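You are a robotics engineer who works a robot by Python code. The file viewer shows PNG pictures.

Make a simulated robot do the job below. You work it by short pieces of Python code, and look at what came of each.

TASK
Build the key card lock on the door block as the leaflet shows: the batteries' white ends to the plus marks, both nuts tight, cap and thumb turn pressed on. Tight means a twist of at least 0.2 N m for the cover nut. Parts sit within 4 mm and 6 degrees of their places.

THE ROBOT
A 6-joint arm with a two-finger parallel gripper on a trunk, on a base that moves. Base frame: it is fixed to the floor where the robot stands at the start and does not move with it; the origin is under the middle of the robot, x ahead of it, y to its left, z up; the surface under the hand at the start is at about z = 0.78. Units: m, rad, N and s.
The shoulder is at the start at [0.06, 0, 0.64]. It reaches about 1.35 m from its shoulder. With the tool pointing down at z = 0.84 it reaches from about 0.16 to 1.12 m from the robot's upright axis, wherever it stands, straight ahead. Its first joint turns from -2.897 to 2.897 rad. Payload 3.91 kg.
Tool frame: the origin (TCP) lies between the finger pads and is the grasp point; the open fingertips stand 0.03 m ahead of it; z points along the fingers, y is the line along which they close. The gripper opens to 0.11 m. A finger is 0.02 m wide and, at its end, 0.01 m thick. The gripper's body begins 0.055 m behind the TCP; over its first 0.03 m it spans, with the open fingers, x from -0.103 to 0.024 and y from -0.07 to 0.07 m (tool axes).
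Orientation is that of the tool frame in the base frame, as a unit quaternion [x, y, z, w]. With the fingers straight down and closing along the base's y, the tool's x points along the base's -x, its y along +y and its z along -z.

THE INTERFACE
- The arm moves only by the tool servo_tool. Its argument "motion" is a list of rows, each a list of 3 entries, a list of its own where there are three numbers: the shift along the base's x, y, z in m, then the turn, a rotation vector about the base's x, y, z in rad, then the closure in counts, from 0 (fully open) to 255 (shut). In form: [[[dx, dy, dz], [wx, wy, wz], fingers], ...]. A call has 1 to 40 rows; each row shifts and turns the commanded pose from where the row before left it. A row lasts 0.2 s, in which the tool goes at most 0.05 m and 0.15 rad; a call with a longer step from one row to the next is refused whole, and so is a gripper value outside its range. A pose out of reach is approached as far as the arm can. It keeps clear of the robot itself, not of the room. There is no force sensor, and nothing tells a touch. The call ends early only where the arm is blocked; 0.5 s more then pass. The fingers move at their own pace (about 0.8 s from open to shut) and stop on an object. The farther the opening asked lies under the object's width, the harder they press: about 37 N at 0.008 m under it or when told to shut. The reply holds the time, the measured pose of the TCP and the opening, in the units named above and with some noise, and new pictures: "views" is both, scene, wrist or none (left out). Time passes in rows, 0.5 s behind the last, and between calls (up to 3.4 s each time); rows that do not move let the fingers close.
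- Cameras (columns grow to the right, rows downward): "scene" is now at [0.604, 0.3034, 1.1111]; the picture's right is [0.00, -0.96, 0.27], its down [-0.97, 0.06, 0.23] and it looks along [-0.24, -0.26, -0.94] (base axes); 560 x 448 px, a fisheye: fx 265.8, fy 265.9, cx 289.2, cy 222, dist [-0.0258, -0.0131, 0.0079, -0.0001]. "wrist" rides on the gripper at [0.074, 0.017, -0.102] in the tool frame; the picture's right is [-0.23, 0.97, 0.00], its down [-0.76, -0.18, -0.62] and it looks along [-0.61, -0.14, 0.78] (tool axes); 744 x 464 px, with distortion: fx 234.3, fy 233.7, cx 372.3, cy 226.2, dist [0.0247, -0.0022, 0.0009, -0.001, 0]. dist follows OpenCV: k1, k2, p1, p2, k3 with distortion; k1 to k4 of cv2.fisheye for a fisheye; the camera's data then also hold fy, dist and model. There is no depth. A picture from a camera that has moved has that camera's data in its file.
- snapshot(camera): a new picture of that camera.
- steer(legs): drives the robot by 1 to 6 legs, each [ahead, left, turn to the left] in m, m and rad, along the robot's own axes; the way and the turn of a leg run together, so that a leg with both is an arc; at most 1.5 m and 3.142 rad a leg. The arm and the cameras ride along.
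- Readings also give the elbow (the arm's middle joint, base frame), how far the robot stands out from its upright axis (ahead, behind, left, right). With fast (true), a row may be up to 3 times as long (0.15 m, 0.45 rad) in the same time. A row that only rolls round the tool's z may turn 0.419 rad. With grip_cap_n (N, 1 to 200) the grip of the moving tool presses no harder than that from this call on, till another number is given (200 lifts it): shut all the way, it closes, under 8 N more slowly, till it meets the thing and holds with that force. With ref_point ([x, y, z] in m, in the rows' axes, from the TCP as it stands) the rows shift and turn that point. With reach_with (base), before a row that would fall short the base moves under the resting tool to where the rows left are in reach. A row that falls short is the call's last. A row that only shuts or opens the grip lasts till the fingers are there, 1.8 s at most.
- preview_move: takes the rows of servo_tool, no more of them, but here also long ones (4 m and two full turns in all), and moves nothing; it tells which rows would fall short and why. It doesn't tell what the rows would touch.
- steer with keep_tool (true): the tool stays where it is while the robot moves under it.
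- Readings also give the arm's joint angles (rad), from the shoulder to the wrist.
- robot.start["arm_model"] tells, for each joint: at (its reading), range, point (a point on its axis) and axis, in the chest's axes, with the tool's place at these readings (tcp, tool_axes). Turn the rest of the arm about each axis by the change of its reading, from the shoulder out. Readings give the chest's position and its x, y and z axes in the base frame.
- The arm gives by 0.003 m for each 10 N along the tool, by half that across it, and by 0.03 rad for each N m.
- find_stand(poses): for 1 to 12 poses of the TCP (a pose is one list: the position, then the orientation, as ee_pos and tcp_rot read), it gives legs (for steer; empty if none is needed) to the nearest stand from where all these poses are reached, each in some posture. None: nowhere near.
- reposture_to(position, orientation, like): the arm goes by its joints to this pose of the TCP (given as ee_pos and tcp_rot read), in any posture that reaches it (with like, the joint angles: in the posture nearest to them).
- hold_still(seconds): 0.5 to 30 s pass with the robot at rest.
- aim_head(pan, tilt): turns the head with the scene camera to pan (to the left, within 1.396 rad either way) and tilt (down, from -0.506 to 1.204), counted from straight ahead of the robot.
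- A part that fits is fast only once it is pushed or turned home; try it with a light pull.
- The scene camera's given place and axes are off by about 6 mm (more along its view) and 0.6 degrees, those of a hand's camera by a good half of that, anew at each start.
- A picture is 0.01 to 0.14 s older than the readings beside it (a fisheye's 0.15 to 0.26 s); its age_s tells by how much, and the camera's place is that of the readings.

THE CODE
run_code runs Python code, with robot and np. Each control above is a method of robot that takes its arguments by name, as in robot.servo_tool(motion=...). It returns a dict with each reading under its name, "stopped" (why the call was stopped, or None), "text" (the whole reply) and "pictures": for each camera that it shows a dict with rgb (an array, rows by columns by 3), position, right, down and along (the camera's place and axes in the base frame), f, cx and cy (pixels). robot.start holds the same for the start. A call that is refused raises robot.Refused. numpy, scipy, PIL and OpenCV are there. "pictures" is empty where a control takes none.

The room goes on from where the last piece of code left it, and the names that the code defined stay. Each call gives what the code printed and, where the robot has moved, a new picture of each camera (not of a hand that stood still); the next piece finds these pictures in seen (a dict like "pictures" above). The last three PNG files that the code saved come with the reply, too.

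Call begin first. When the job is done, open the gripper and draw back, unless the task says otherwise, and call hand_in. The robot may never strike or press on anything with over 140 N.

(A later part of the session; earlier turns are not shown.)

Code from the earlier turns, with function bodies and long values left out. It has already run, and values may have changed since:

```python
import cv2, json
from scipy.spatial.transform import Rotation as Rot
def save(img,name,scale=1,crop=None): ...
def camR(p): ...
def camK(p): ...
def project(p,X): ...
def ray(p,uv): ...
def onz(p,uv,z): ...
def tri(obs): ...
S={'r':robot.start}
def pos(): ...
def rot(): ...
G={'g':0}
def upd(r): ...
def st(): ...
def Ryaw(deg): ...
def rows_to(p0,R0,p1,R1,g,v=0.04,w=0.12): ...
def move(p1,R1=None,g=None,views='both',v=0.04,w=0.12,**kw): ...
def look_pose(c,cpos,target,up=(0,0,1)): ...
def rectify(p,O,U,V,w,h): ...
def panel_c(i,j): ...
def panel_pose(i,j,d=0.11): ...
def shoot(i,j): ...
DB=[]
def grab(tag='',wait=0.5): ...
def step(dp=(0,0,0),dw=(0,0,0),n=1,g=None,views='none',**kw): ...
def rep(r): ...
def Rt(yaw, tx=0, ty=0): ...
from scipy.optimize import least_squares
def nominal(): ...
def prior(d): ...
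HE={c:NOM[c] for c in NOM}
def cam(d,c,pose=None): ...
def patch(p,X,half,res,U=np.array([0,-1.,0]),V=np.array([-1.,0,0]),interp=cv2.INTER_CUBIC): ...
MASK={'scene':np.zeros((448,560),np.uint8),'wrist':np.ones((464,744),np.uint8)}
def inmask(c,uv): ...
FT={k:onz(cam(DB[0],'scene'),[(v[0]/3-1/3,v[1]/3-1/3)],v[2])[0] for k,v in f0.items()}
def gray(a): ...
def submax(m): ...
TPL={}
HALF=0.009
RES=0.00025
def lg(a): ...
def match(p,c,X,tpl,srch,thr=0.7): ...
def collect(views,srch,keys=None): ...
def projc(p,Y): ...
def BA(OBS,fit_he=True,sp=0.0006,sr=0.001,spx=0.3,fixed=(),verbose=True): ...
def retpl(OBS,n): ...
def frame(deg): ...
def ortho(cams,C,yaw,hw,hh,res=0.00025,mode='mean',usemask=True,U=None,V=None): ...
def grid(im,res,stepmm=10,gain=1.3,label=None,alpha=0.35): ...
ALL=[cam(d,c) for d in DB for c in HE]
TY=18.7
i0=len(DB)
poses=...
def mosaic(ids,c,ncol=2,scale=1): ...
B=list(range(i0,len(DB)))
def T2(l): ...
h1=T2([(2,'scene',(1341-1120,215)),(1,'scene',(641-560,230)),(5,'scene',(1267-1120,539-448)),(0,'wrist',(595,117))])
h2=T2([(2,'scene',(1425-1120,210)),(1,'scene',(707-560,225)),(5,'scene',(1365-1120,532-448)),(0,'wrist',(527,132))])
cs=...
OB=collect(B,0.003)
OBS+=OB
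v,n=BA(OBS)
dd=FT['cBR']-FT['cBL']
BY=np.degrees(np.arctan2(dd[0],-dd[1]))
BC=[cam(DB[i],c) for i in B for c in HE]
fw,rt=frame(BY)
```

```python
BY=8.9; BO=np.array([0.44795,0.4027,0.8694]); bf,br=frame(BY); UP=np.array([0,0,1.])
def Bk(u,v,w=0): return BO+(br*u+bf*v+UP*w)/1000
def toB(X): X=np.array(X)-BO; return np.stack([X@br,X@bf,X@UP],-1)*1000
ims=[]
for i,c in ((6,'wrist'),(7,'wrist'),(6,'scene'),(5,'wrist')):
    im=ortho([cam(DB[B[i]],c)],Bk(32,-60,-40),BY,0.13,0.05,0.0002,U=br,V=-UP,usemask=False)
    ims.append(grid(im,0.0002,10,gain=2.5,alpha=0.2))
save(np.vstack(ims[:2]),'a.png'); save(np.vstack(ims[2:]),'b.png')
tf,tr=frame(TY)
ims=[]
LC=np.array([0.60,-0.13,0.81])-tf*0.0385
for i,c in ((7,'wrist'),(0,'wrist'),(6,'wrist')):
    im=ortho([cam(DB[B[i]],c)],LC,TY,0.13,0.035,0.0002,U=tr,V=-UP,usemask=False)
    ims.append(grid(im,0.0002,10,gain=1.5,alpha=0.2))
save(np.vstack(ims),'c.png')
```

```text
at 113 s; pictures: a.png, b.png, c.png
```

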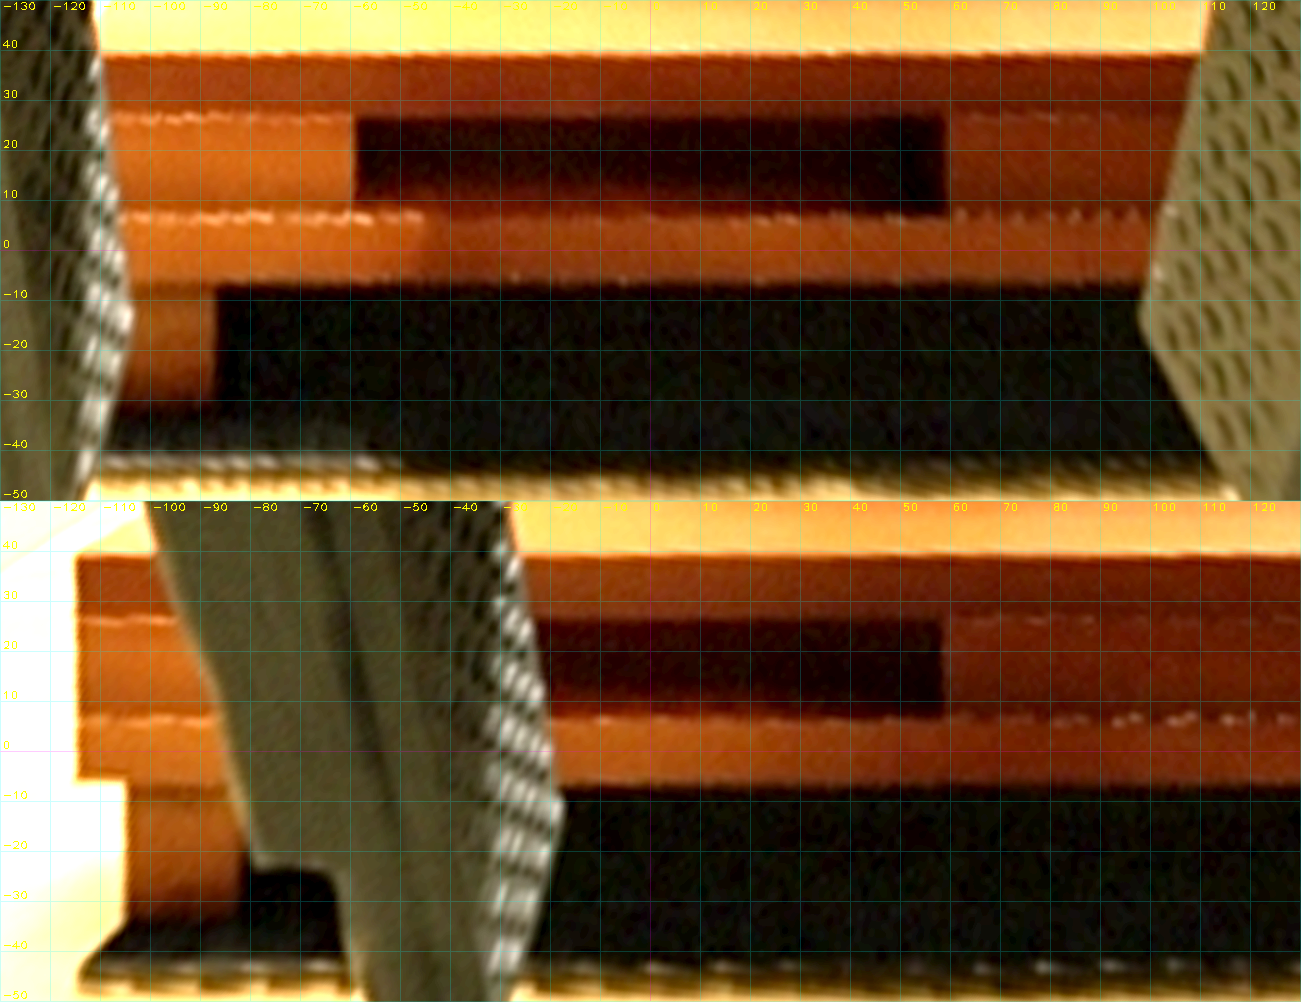

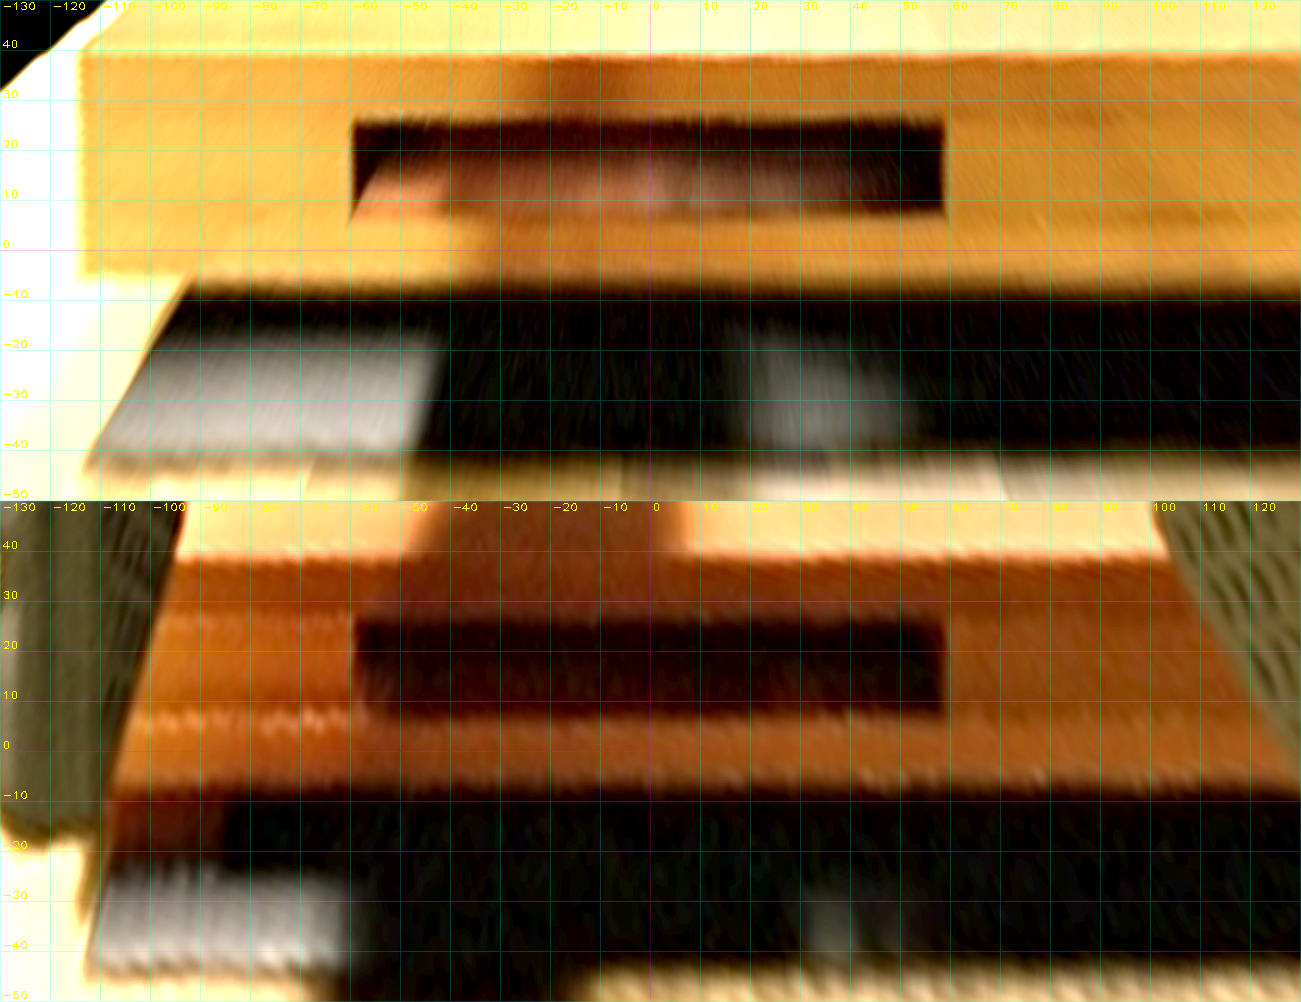

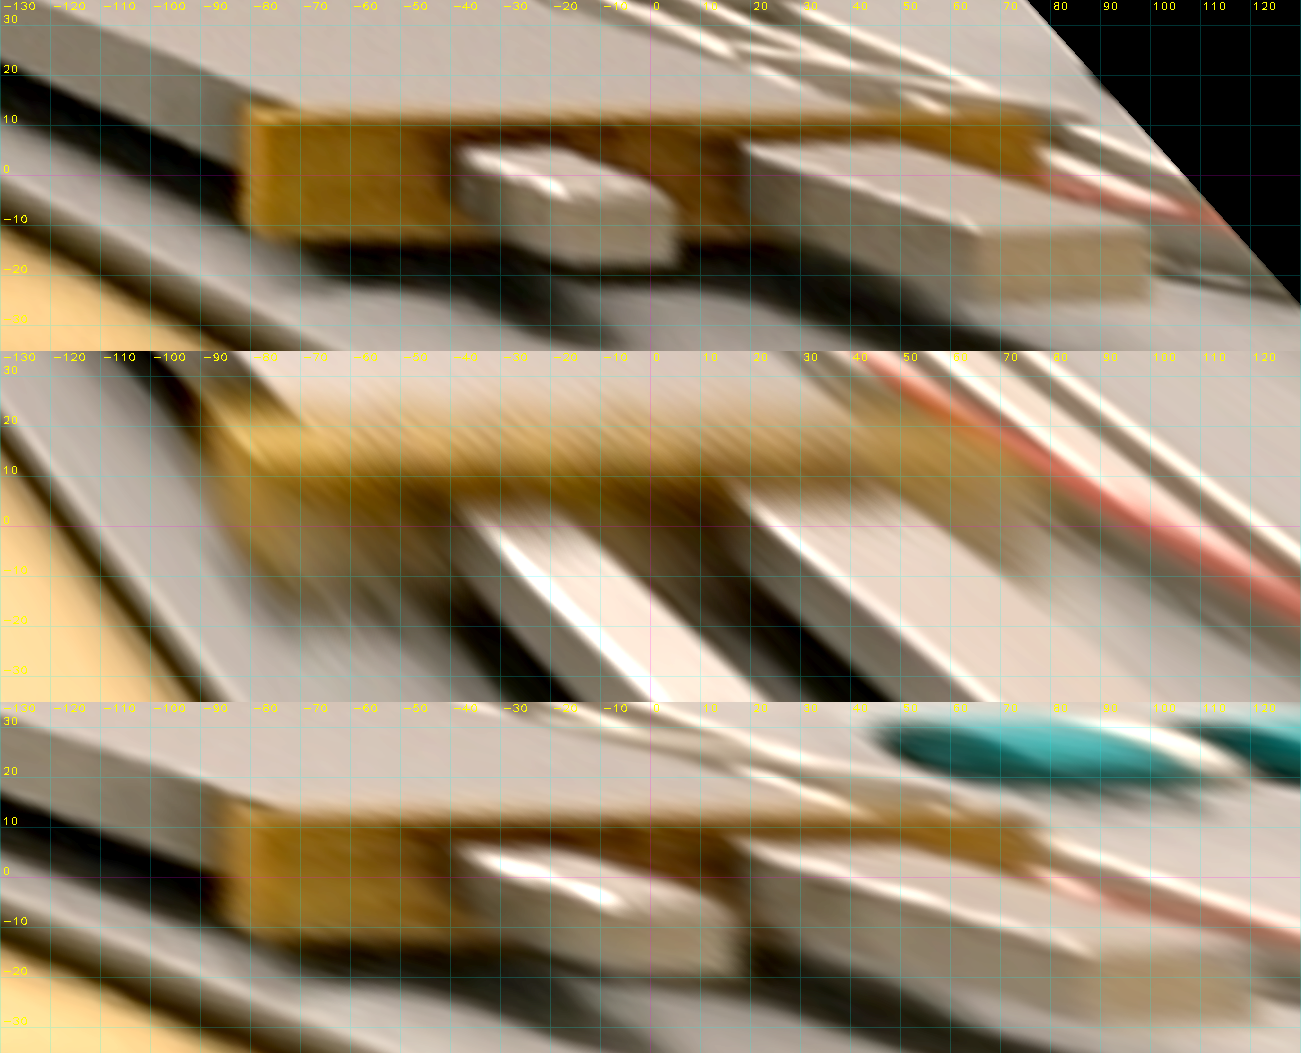

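```python
move([0.33,0.25,1.0],Rt(9),views='none')
move([0.66,0.25,0.98],Rt(15),views='none')
FG={}
for g in (100,160,200,230,255):
    r=step(g=g,n=1); d=grab('finger'); FG[g]=len(DB)-1; print(g,d['r']['grip_width'])
save(np.hstack([DB[FG[g]]['wrist']['rgb'][140:300,270:470] for g in (160,255)]),'a.png',4)
save(np.hstack([DB[FG[g]]['scene']['rgb'][300:448,90:330] for g in (160,255)]),'b.png',4)
```

```text
100 0.0673
160 0.0414
200 0.0233
230 0.0102
255 0.0002
at 124 s; pictures: scene, wrist, a.png, b.png
```

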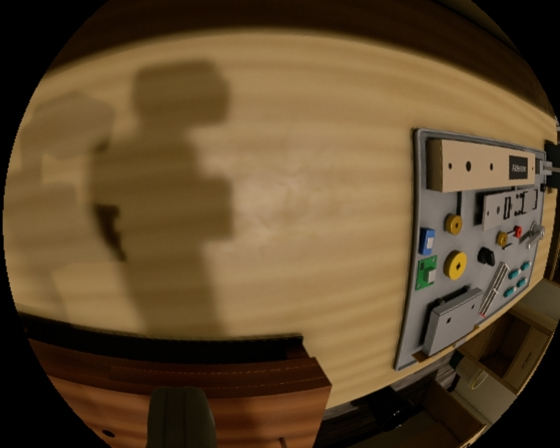

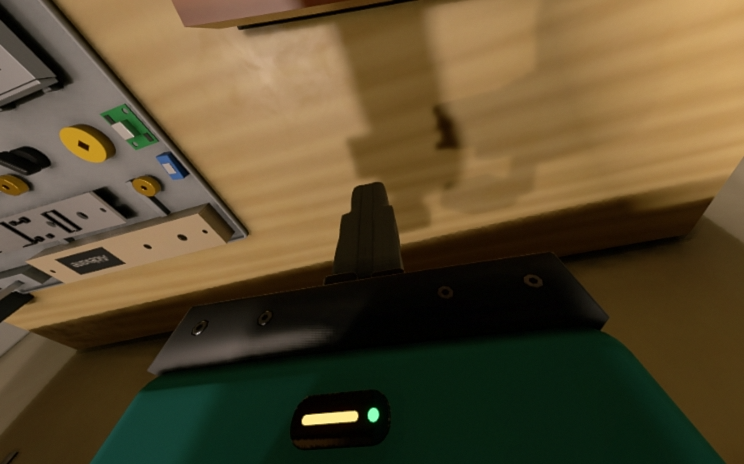

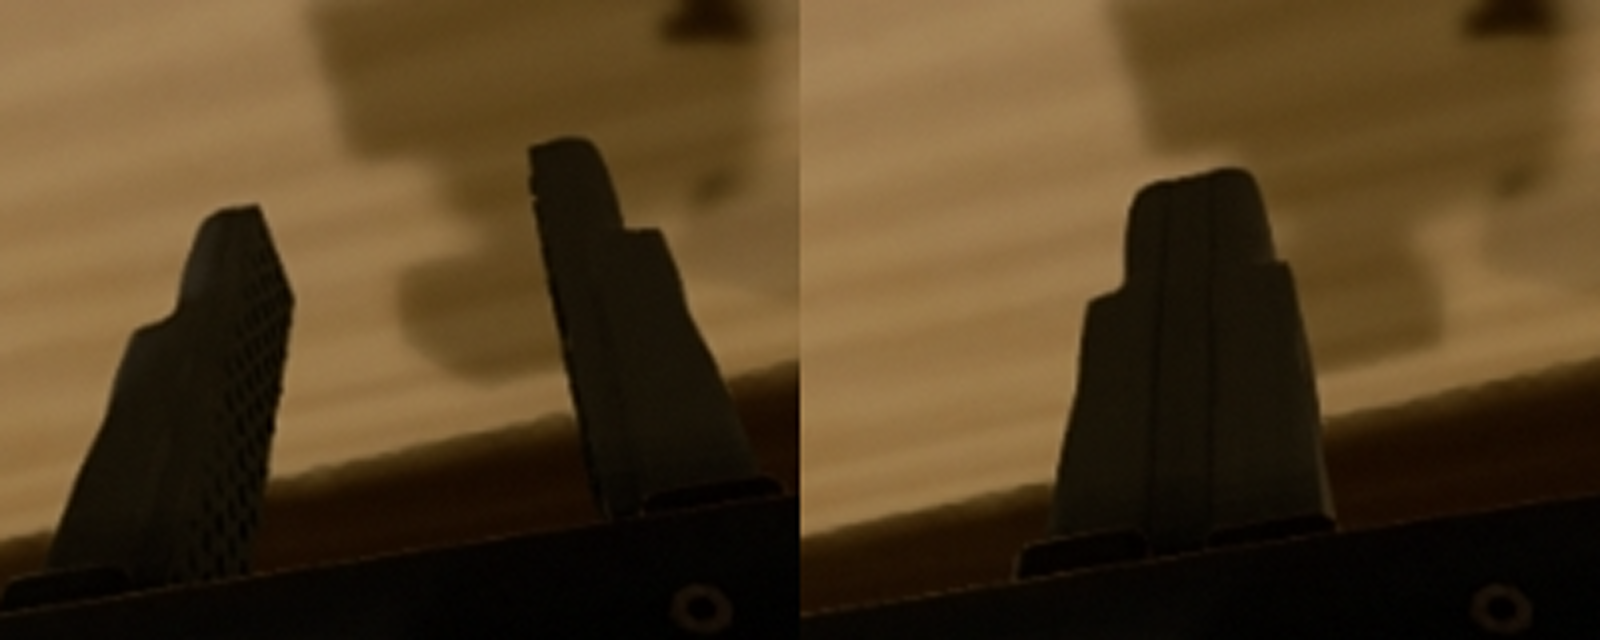

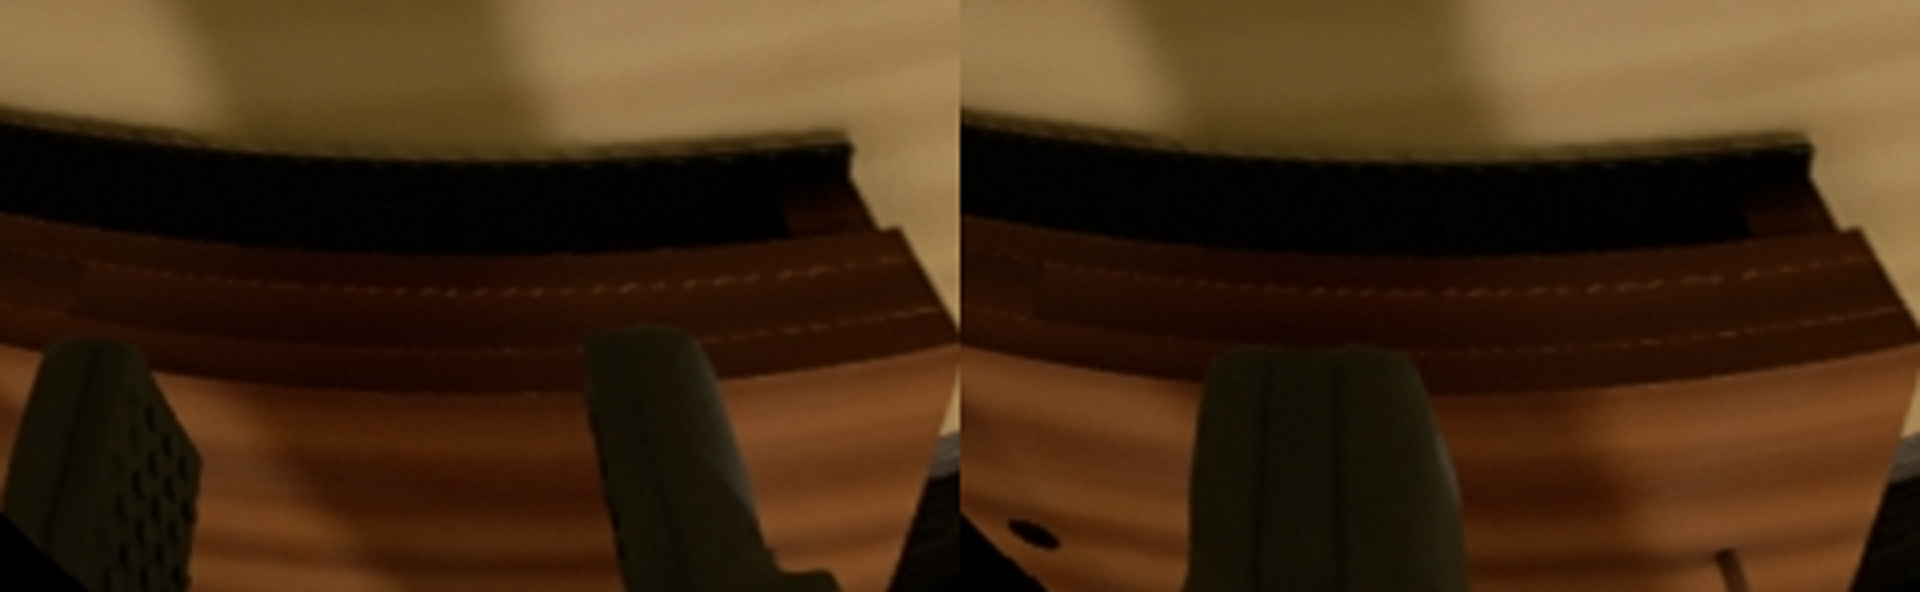

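```python
I3=Rot.identity()
def tcam(d,c): return cam(d,c,(np.zeros(3),I3))
ex,ey,ez=np.eye(3)
def tortho(d,c,C,U,V,hw,hh,res=0.0001,gain=2.5,st_=5): return grid(ortho([tcam(d,c)],np.array(C,float),0,hw,hh,res,U=U,V=V,usemask=False),res,st_,gain=gain,alpha=0.25)
a=tortho(DB[FG[160]],'wrist',[0.01,0,0.0],ey,ez,0.045,0.04); b=tortho(DB[FG[160]],'scene',[-0.01,0,0.0],ey,ez,0.045,0.04)
save(np.hstack([a,b]),'a.png')
a=tortho(DB[3],'wrist',[0,-0.055,0.0],ex,ez,0.025,0.04); b=tortho(DB[3],'wrist',[0,0.055,0.0],ex,ez,0.025,0.04); c=tortho(DB[3],'scene',[0,-0.055,0.0],ex,ez,0.025,0.04)
save(np.hstack([a,b,c]),'b.png')
```

```text
at 124 s; pictures: a.png, b.png
```

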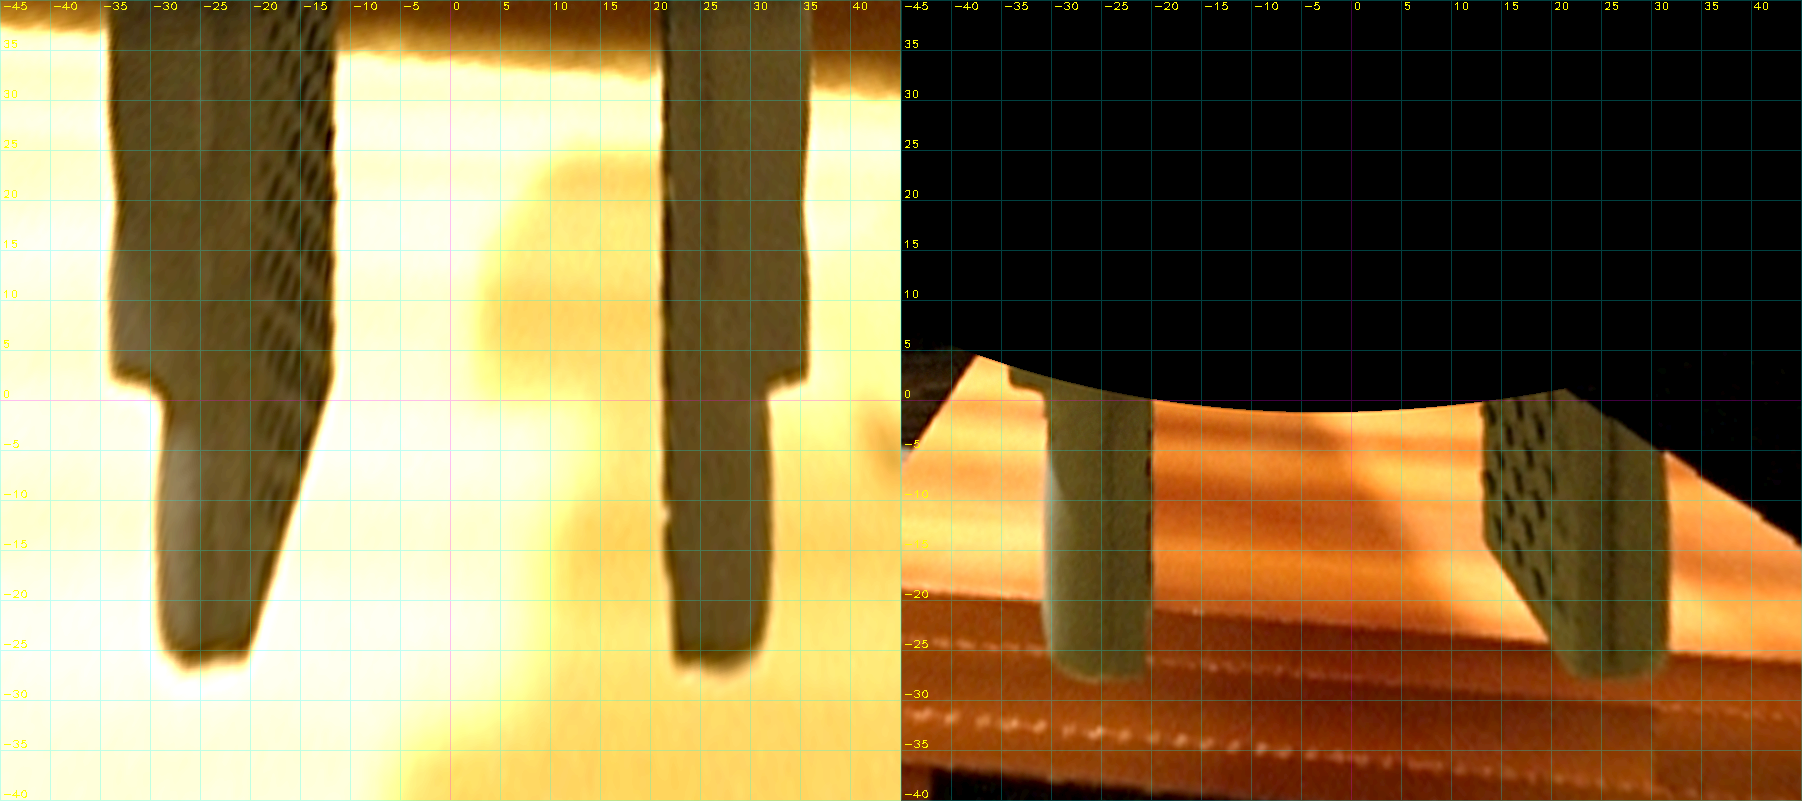

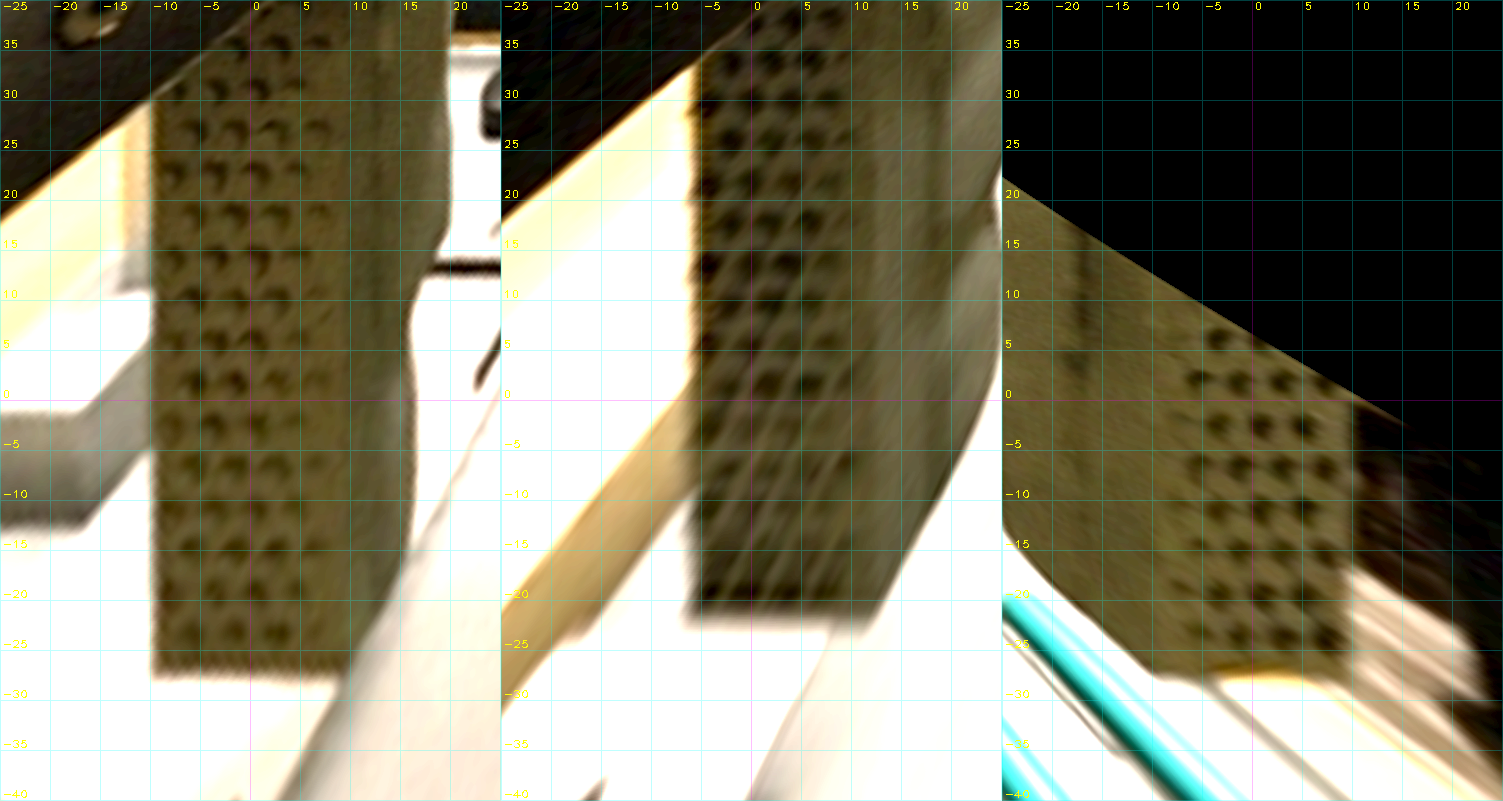

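```python
FTIP=np.array([-0.0002,0.0007,0.0278])
def gw(w_mm): return int(np.clip(round(255*(1-w_mm/110.)),0,255))
def fingermask(c,w):
    # pixels hidden by the hand for opening w
    h,wd=MASK[c].shape
    m=np.zeros((448,560),np.uint8) if c=='scene' else np.ones((464,744),np.uint8)
    if c=='scene': cv2.circle(m,(289,222),275,1,-1)
    else: cv2.fillPoly(m,[np.array([(80,464),(145,365),(185,302),(555,250),(600,255),(612,325),(720,464)])],0)
    p=tcam(DB[0],c)
    for s in(-1,1):
        for z0,z1,t in((0.0,0.029,0.011),(-0.03,0.001,0.016),(-0.05,-0.03,0.018)):
            P=np.array([[x,0.0007+s*(w/2+y),z] for x in(-0.0107,0.0107) for y in(-0.0008,t) for z in(z0,z1)])
            uv=project(p,P); cv2.fillConvexPoly(m,cv2.convexHull(np.round(uv).astype(np.int32)),0)
    return m
def setmask(d):
    for c in HE: MASK[c]=fingermask(c,d['r']['grip_width'])
MAPK=set(FT)
def localize(d,keys=None,srch=0.003,verbose=False):
    setmask(d); p0,R0,_=prior(d); d['pose']=(p0,R0); O=[]
    for c in HE:
        p=cam(d,c)
        for k in (keys if keys is not None else MAPK):
            D=FT[k]-p['position']; L=np.linalg.norm(D)
            if L>0.42 or -D[2]/L<0.4: continue
            m=match(p,c,FT[k],TPL[k],srch,0.8)
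            if m: O.append((c,k,m[0],max(0.3,0.00015/L*250)))
    if O:
        def f(x):
            ps=(p0+x[:3],Rot.from_rotvec(x[3:])*R0); e=[]
            for c in HE:
                oo=[o for o in O if o[0]==c]
                if oo: e.append((project(cam(d,c,ps),[FT[o[1]] for o in oo])-np.array([o[2] for o in oo]))/np.array([o[3] for o in oo])[:,None])
            e=np.vstack(e); n=np.linalg.norm(e,axis=1,keepdims=True)+1e-9; e=e*np.sqrt(4*np.log1p(n**2/4))/n
            return np.r_[e.ravel(),x[:3]/0.0004,x[3:]/0.0006]
        s=least_squares(f,np.zeros(6),x_scale=1e-3); x=s.x
        d['pose']=(p0+x[:3],Rot.from_rotvec(x[3:])*R0)
        if verbose: print('loc',len(O),'dev',x*1000,'cost',round(s.cost,1))
    d['nloc']=len(O)
    return d['pose']
def look(tag='',wait=0.5,verbose=False):
    d=grab(tag,wait); localize(d,verbose=verbose); S['d']=d; return d
def tip(d=None):
    p,R=(d or S['d'])['pose']; return p+R.apply(FTIP)
def rel(dp=(0,0,0),dR=None,about=None,v=0.04,w=0.12,g=None,views='none',**kw):
    # shift by dp, turn by dR about the point 'about' (offset from TCP in base axes)
    if g is not None: G['g']=g
    dp=np.array(dp,float); dw=np.zeros(3) if dR is None else dR.as_rotvec(); ab=np.zeros(3) if about is None else np.array(about)
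    n=max(1,int(np.ceil(np.linalg.norm(dp)/v-1e-6)),int(np.ceil(np.linalg.norm(dw)/w-1e-6)))
    P=[dp*k/n+ab-Rot.from_rotvec(dw*k/n).apply(ab) for k in range(n+1)]
    rows=[[list(map(float,P[k+1]-P[k])),list(map(float,dw/n)),int(G['g'])] for k in range(n)]
    while rows:
        r=upd(robot.servo_tool(motion=rows[:40],views=views,**kw)); rows=rows[40:]
        if r.get('stopped'): break
    return r
def goto(X,R,pt=FTIP,tol=0.0003,rtol=0.003,it=3,v=0.04,w=0.12,g=None,verbose=True):
    # bring tool point pt to X
    X=np.array(X,float); P=X-R.apply(pt)
    d=S.get('d')
    p0,R0=(d['pose'] if d is not None and d['r']['t']==S['r']['t'] else (pos(),rot()))
    for i in range(it):
        r=rel(P-p0,R*R0.inv(),v=v,w=w,g=g); d=look(); p0,R0=d['pose']
        e=p0+R0.apply(pt)-X; er=(R0*R.inv()).as_rotvec()
        if r.get('stopped') or (np.abs(e).max()<tol and np.abs(er).max()<rtol): break
    if verbose: print('goto it',i+1,'err mm',(e*1000).round(2),'mrad',(er*1000).round(1),'nloc',d['nloc'],'w',d['r']['grip_width'])
    return d
def fly(X,R,g=None):
    return move(np.array(X)-R.apply(FTIP),R,g=g,views='none')
CY=18.5; cf,cr=frame(CY)
CO=np.array([0.60,-0.13,0.8188])+tr*-0.0311+tf*0.0247
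def Cs(u,v,w=0): return CO+(cr*u+cf*v+UP*w)/1000
fly(Cs(64,-74,130),Ryaw(CY),g=gw(48))
d=goto(Cs(64,-74,35),Ryaw(CY)); localize(d,verbose=True)
save(d['scene']['rgb'],'a.png',2); save(d['wrist']['rgb'][:320,150:600],'b.png',3)
```

```text
goto it 3 err mm [-0.01  0.22 -1.2 ] mrad [-0.5  8.1 -4.3] nloc 8 w 0.0475
loc 8 dev [ 0.7523  0.0877 -0.4098  0.137   0.0673  0.4744] cost 13.2
at 131 s; pictures: scene, wrist, a.png, b.png
```

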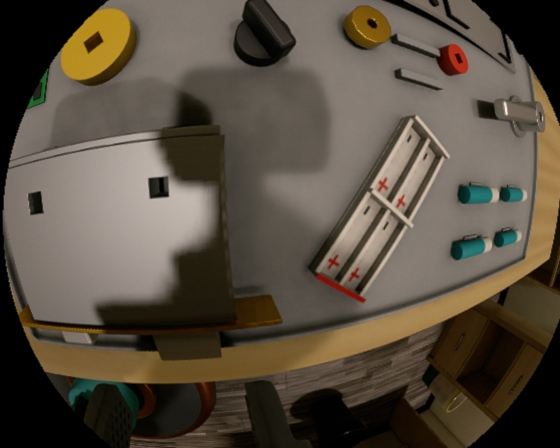

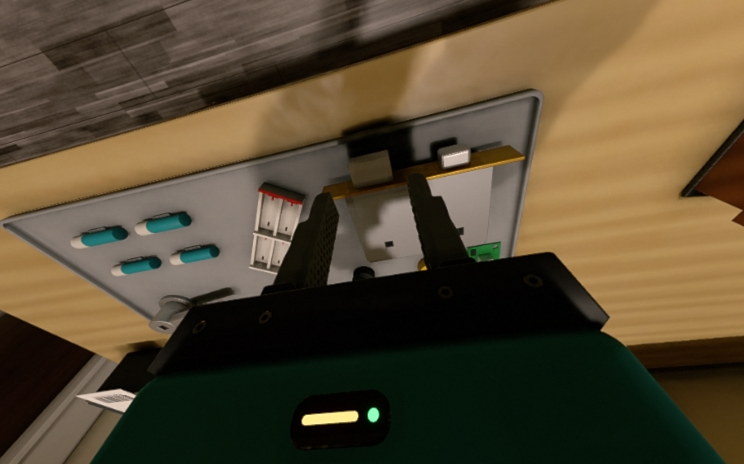

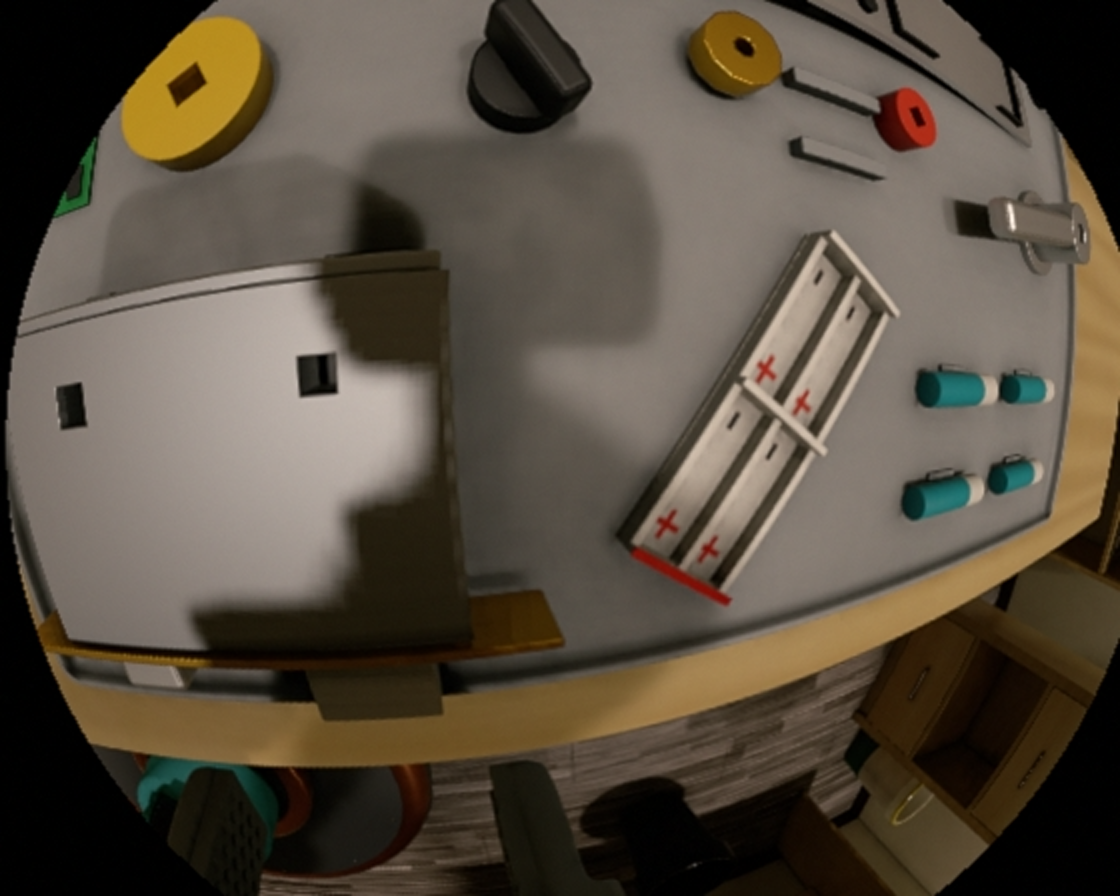

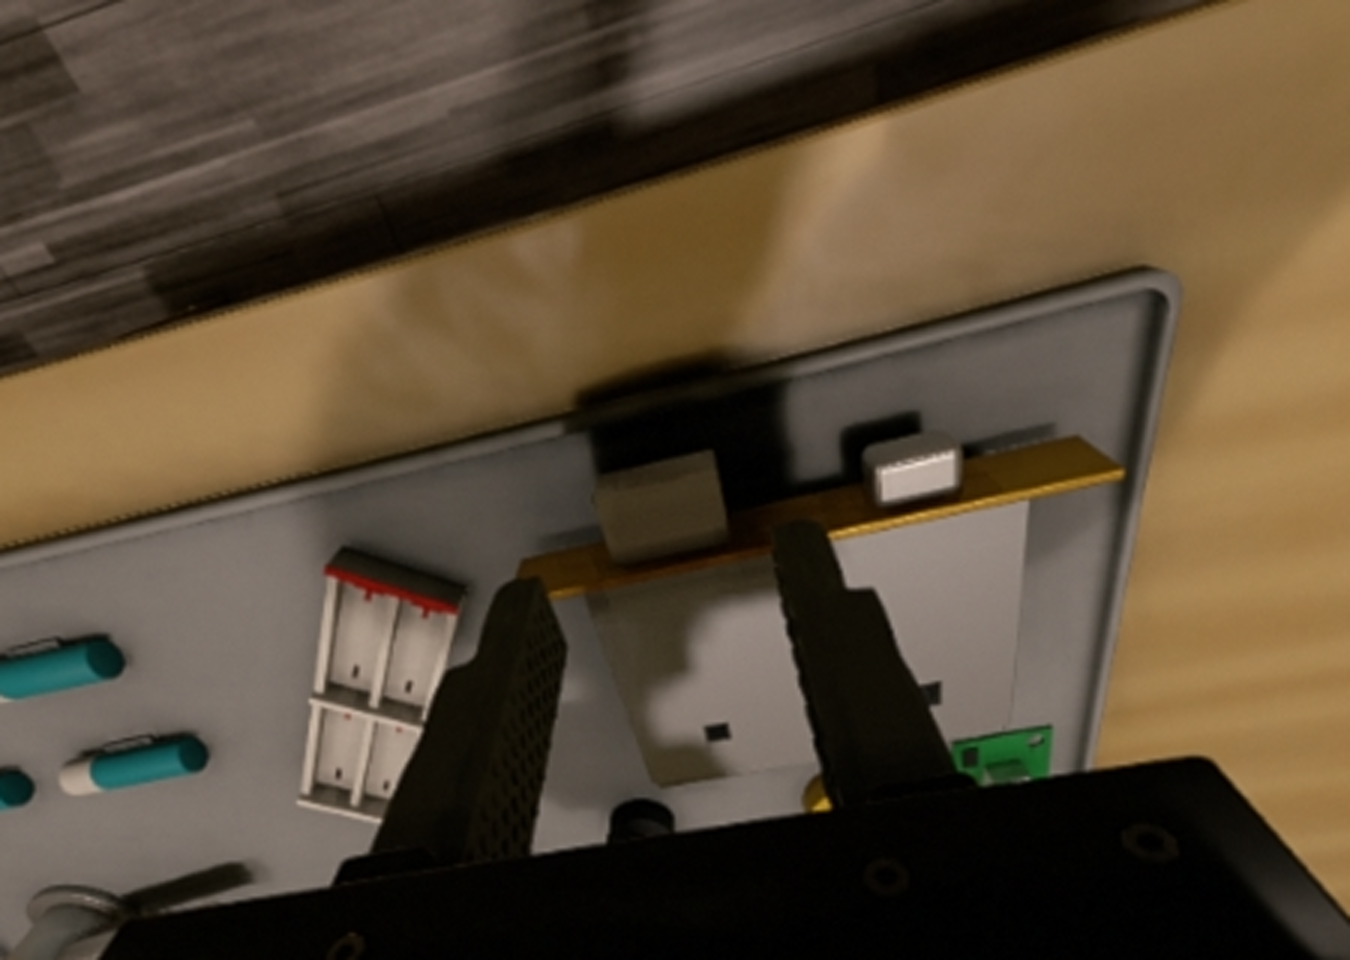

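```python
X=Cs(64,-74,35); R=Ryaw(CY)
def err(d,X,R,pt=FTIP):
    p0,R0=d['pose']; return (p0+R0.apply(pt)-X)*1000,(R0*R.inv()).as_rotvec()*1000
for d in DB[-3:]: print(*err(d,X,R),d['r']['joint angles'])
c=np.zeros(6)
seq=[(4,-0.002)]*6+[(4,0.002)]*6+[(4,-0.002)]*4+[(0,0.0005)]*5+[(0,-0.0005)]*6+[(2,0.0005)]*5+[(2,-0.0005)]*5
for ax,a in seq:
    x=np.zeros(6); x[ax]=a; c+=x
    rel(x[:3],Rot.from_rotvec(x[3:])); d=look()
    e=err(d,X-R.apply(FTIP),R,np.zeros(3)); print((c*1000).round(1),e[0].round(1),e[1].round(1),d['r']['joint angles'])
```

```text
[-2.5815 -1.3364  4.8449] [ 2.5055 -1.231   4.598 ] [0.346, -0.082, 0.0, 1.997, 0.003, 1.223, -0.674]
[0.3279 0.0258 0.0569] [ 2.0382 -0.7759  4.8231] [0.34, -0.075, 0.0, 1.998, 0.003, 1.215, -0.668]
[-0.0114  0.2231 -1.2025] [-0.5014  8.1113 -4.3084] [0.339, -0.073, 0.0, 1.998, -0.003, 1.222, -0.656]
[ 0.  0.  0.  0. -2.  0.] [-0.2  0.4 -1.5] [-0.6  8.  -4.3] [0.339, -0.073, 0.0, 1.998, -0.003, 1.22, -0.656]
[ 0.  0.  0.  0. -4.  0.] [-1.   0.6 -1.6] [-4.8 -1.9 -3.7] [0.337, -0.079, 0.0, 2.004, -0.003, 1.21, -0.654]
[ 0.  0.  0.  0. -6.  0.] [-0.   0.2 -2.8] [-4.9 -1.4 -4.4] [0.339, -0.077, 0.0, 2.005, -0.003, 1.206, -0.654]
[ 0.  0.  0.  0. -8.  0.] [-0.1  0.2 -2.8] [-4.9 -1.4 -4.4] [0.339, -0.077, 0.0, 2.005, -0.003, 1.206, -0.654]
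[  0.   0.   0.   0. -10.   0.] [-0.   0.2 -2.8] [-4.9 -1.4 -4.4] [0.339, -0.077, 0.0, 2.005, -0.003, 1.206, -0.654]
[  0.   0.   0.   0. -12.   0.] [-0.   0.2 -2.8] [-4.9 -1.4 -4.4] [0.339, -0.077, 0.0, 2.005, -0.003, 1.206, -0.654]
[  0.   0.   0.   0. -10.   0.] [-0.4  0.3 -3.1] [-4.9 -1.4 -4.4] [0.339, -0.077, 0.0, 2.005, -0.003, 1.206, -0.654]
[ 0.  0.  0.  0. -8.  0.] [-0.7 -0.3 -3.1] [-5.6 -1.9 -4.2] [0.339, -0.077, 0.0, 2.007, -0.003, 1.206, -0.656]
[ 0.  0.  0.  0. -6.  0.] [-1.  -0.2 -3.3] [-5.6 -1.8 -4.3] [0.339, -0.077, 0.0, 2.007, -0.003, 1.206, -0.656]
[ 0.  0.  0.  0. -4.  0.] [-0.2 -0.6 -3.3] [-5.7 -1.5 -3.7] [0.34, -0.075, 0.0, 2.005, -0.003, 1.206, -0.656]
[ 0.  0.  0.  0. -2.  0.] [-0.2 -0.6 -3.3] [-5.7 -1.5 -3.7] [0.34, -0.075, 0.0, 2.005, -0.003, 1.206, -0.656]
[0. 0. 0. 0. 0. 0.] [-0.3 -0.4 -3.6] [-7.3  7.1 -3.9] [0.337, -0.073, 0.0, 2.004, -0.01, 1.213, -0.653]
[ 0.  0.  0.  0. -2.  0.] [-0.9 -0.5 -2.9] [-3.9  0.3 -3.5] [0.34, -0.077, 0.0, 2.005, -0.003, 1.21, -0.656]
[ 0.  0.  0.  0. -4.  0.] [-0.9 -0.5 -2.9] [-3.9  0.3 -3.5] [0.34, -0.077, 0.0, 2.005, -0.003, 1.21, -0.656]
[ 0.  0.  0.  0. -6.  0.] [-0.9 -0.5 -2.8] [-3.9  0.3 -3.5] [0.34, -0.077, 0.0, 2.005, -0.003, 1.21, -0.656]
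[ 0.  0.  0.  0. -8.  0.] [-0.3  0.1 -3. ] [-3.9  0.3 -3.4] [0.339, -0.075, 0.0, 2.005, -0.003, 1.208, -0.656]
[ 0.5  0.   0.   0.  -8.   0. ] [-0.4  0.1 -3. ] [-3.9  0.3 -3.5] [0.339, -0.075, 0.0, 2.005, -0.003, 1.208, -0.656]
[ 1.  0.  0.  0. -8.  0.] [ 0.2 -0.3 -3. ] [-3.5 -0.4 -3.1] [0.339, -0.073, 0.0, 2.004, -0.003, 1.208, -0.656]
[ 1.5  0.   0.   0.  -8.   0. ] [ 0.9  0.1 -2.2] [-3.8  0.6 -3.5] [0.337, -0.073, 0.0, 2.002, -0.003, 1.21, -0.654]
[ 2.  0.  0.  0. -8.  0.] [ 1.6  0.5 -2.6] [-3.7  0.4 -3.4] [0.337, -0.073, 0.0, 2.002, -0.003, 1.21, -0.653]
[ 2.5  0.   0.   0.  -8.   0. ] [ 1.5  0.5 -2.6] [-3.7  0.4 -3.5] [0.337, -0.073, 0.0, 2.002, -0.003, 1.21, -0.653]
[ 2.  0.  0.  0. -8.  0.] [ 1.5  0.5 -2.6] [-3.7  0.4 -3.5] [0.337, -0.073, 0.0, 2.002, -0.003, 1.21, -0.653]
[ 1.5  0.   0.   0.  -8.   0. ] [ 1.1  0.8 -2.8] [-3.7  0.4 -3.6] [0.337, -0.073, 0.0, 2.002, -0.003, 1.21, -0.653]
[ 1.  0.  0.  0. -8.  0.] [ 0.6  0.3 -2.9] [-3.8  0.7 -3.3] [0.337, -0.073, 0.0, 2.004, -0.003, 1.208, -0.654]
[ 0.5  0.   0.   0.  -8.   0. ] [-0.2  0.5 -2.4] [-3.5  0.5 -3. ] [0.337, -0.075, 0.0, 2.004, -0.003, 1.21, -0.654]
[ 0.  0.  0.  0. -8.  0.] [-0.1 -0.2 -2.7] [-3.5  0.5 -4. ] [0.339, -0.075, 0.0, 2.004, -0.003, 1.21, -0.656]
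[-0.5  0.   0.   0.  -8.   0. ] [-0.1 -0.2 -2.7] [-3.4  0.4 -4. ] [0.339, -0.075, 0.0, 2.004, -0.003, 1.21, -0.656]
[-0.5  0.   0.5  0.  -8.   0. ] [-0.6 -0.1 -2.9] [-3.4  0.4 -4.1] [0.339, -0.077, 0.0, 2.005, -0.003, 1.21, -0.656]
[-0.5  0.   1.   0.  -8.   0. ] [-1.   0.2 -1.9] [-3.6  0.7 -3.8] [0.339, -0.077, 0.0, 2.004, -0.003, 1.21, -0.656]
[-0.5  0.   1.5  0.  -8.   0. ] [-0.6  0.7 -1.3] [-4.   0.  -3.4] [0.337, -0.077, 0.0, 2.002, -0.003, 1.211, -0.654]
[-0.5  0.   2.   0.  -8.   0. ] [-1.9  0.5 -0.3] [-3.8  0.4 -3.4] [0.339, -0.079, 0.0, 2.004, -0.003, 1.213, -0.656]
[-0.5  0.   2.5  0.  -8.   0. ] [-1.8  0.5 -0.3] [-3.8  0.5 -3.4] [0.339, -0.079, 0.0, 2.004, -0.003, 1.213, -0.656]
[-0.5  0.   2.   0.  -8.   0. ] [-1.9  0.5 -0.3] [-3.8  0.5 -3.4] [0.339, -0.08, 0.0, 2.004, -0.003, 1.213, -0.656]
[-0.5  0.   1.5  0.  -8.   0. ] [-1.9 -0.4 -1.8] [-4.   0.5 -3.8] [0.34, -0.079, 0.0, 2.005, -0.003, 1.211, -0.658]
[-0.5  0.   1.   0.  -8.   0. ] [-1.9 -0.4 -1.8] [-3.9  0.5 -3.8] [0.34, -0.079, 0.0, 2.005, -0.003, 1.211, -0.658]
[-0.5  0.   0.5  0.  -8.   0. ] [-1.4  0.1 -1.8] [-3.9  0.4 -3.3] [0.339, -0.079, 0.0, 2.005, -0.003, 1.211, -0.656]
[-0.5  0.   0.   0.  -8.   0. ] [-1.4 -0.7 -2.1] [-4.   0.5 -3.6] [0.34, -0.077, 0.0, 2.005, -0.003, 1.211, -0.658]
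at 165 s; pictures: scene, wrist
```

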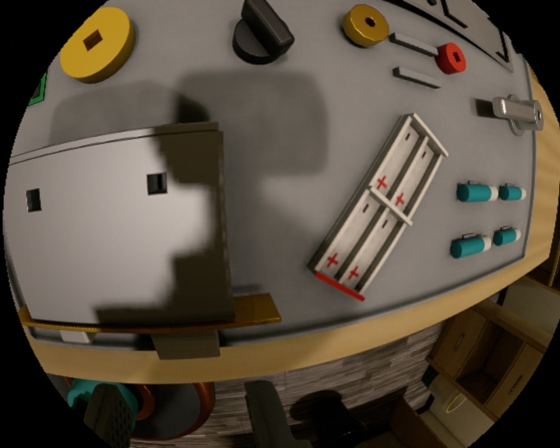

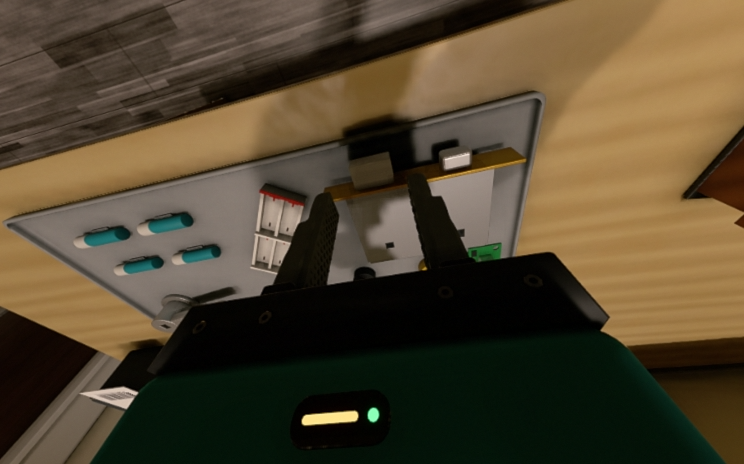

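```python
rng=np.random.default_rng(0)
for k in range(12):
    dp=np.array([[0,0,0.02],[0,0,0.02],[0,0,0.02],[0,0,0.02],[0.02,0,0],[-0.02,0,0],[0,0.02,0],[0,-0.02,0],[0,0,0.02],[0,0,0.02],[0,0,0.02],[0,0,0.02]][k],float)
    dw=np.zeros(3) if k<8 else np.array([0.03,0.03,0.03])*(1 if k<10 else -1)
    if k%2==0:
        upd(robot.servo_tool(motion=[[list(dp),list(dw),G['g']],[[0,0,0],[0,0,0],G['g']],[list(-dp),list(-dw),G['g']]],views='none'))
    else:
        rel(dp,Rot.from_rotvec(dw)); rel(-dp,Rot.from_rotvec(-dw))
    d=look(); e=err(d,X-R.apply(FTIP),R,np.zeros(3)); 
    d2=look(wait=2); e2=err(d2,X-R.apply(FTIP),R,np.zeros(3))
    print(dp,dw[0],e[0].round(1),e[1].round(1),e2[0].round(1),d['r']['joint angles'])
```

```text
[0.   0.   0.02] 0.0 [-1.4  0.5 -4.3] [-4.2  1.  -3.8] [-1.4  0.5 -4.3] [0.339, -0.077, 0.0, 2.009, -0.003, 1.206, -0.656]
[0.   0.   0.02] 0.0 [-3.7  0.6 -4. ] [-3.7  0.8 -3.8] [-3.8  0.6 -4. ] [0.34, -0.08, 0.0, 2.012, -0.003, 1.206, -0.656]
[0.   0.   0.02] 0.0 [-1.8  0.2 -2.3] [-4.2  1.1 -3.7] [-1.8  0.2 -2.3] [0.339, -0.079, 0.0, 2.007, -0.003, 1.21, -0.656]
[0.   0.   0.02] 0.0 [-1.8  1.  -2.4] [-3.5  0.9 -3.9] [-1.8  1.  -2.4] [0.337, -0.079, 0.0, 2.007, -0.003, 1.21, -0.654]
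[0.02 0.   0.  ] 0.0 [-0.9  2.  -3. ] [-3.8 -0.1 -3.9] [-0.9  2.  -3. ] [0.335, -0.077, 0.0, 2.007, -0.003, 1.208, -0.653]
[-0.02  0.    0.  ] 0.0 [-0.8 -1.4 -2.8] [-4.   0.1 -4.2] [-0.8 -1.4 -2.8] [0.342, -0.075, 0.0, 2.004, -0.003, 1.21, -0.658]
[0.   0.02 0.  ] 0.0 [ 0.6 -0.  -3.9] [-4.4 -0.1 -3.8] [ 0.6 -0.1 -3.9] [0.339, -0.073, 0.0, 2.004, -0.003, 1.206, -0.654]
[ 0.   -0.02  0.  ] 0.0 [-0.7 -0.2 -4.2] [-4.3 -0.6 -4.1] [-0.7 -0.2 -4.2] [0.339, -0.075, 0.0, 2.007, -0.003, 1.206, -0.656]
[0.   0.   0.02] 0.03 [-2.5 -1.1 -2.1] [-2.8 -0.5 -2.7] [-2.4 -1.1 -2.1] [0.342, -0.079, 0.0, 2.005, -0.002, 1.21, -0.661]
[0.   0.   0.02] 0.03 [-2.8 -0.4 -3. ] [-0.7  0.6 -2.9] [-2.8 -0.4 -3.1] [0.342, -0.079, 0.0, 2.007, 0.0, 1.21, -0.661]
[0.   0.   0.02] -0.03 [-1.8 -0.9 -2.7] [-4.7 -1.4 -9.4] [-1.8 -0.9 -2.7] [0.34, -0.079, 0.0, 2.007, -0.003, 1.206, -0.653]
[0.   0.   0.02] -0.03 [-0.9  0.1 -1.8] [-7.4  0.8 -3.1] [-0.9  0.1 -1.9] [0.339, -0.077, 0.0, 2.004, -0.007, 1.21, -0.654]
at 210 s; pictures: scene, wrist
```

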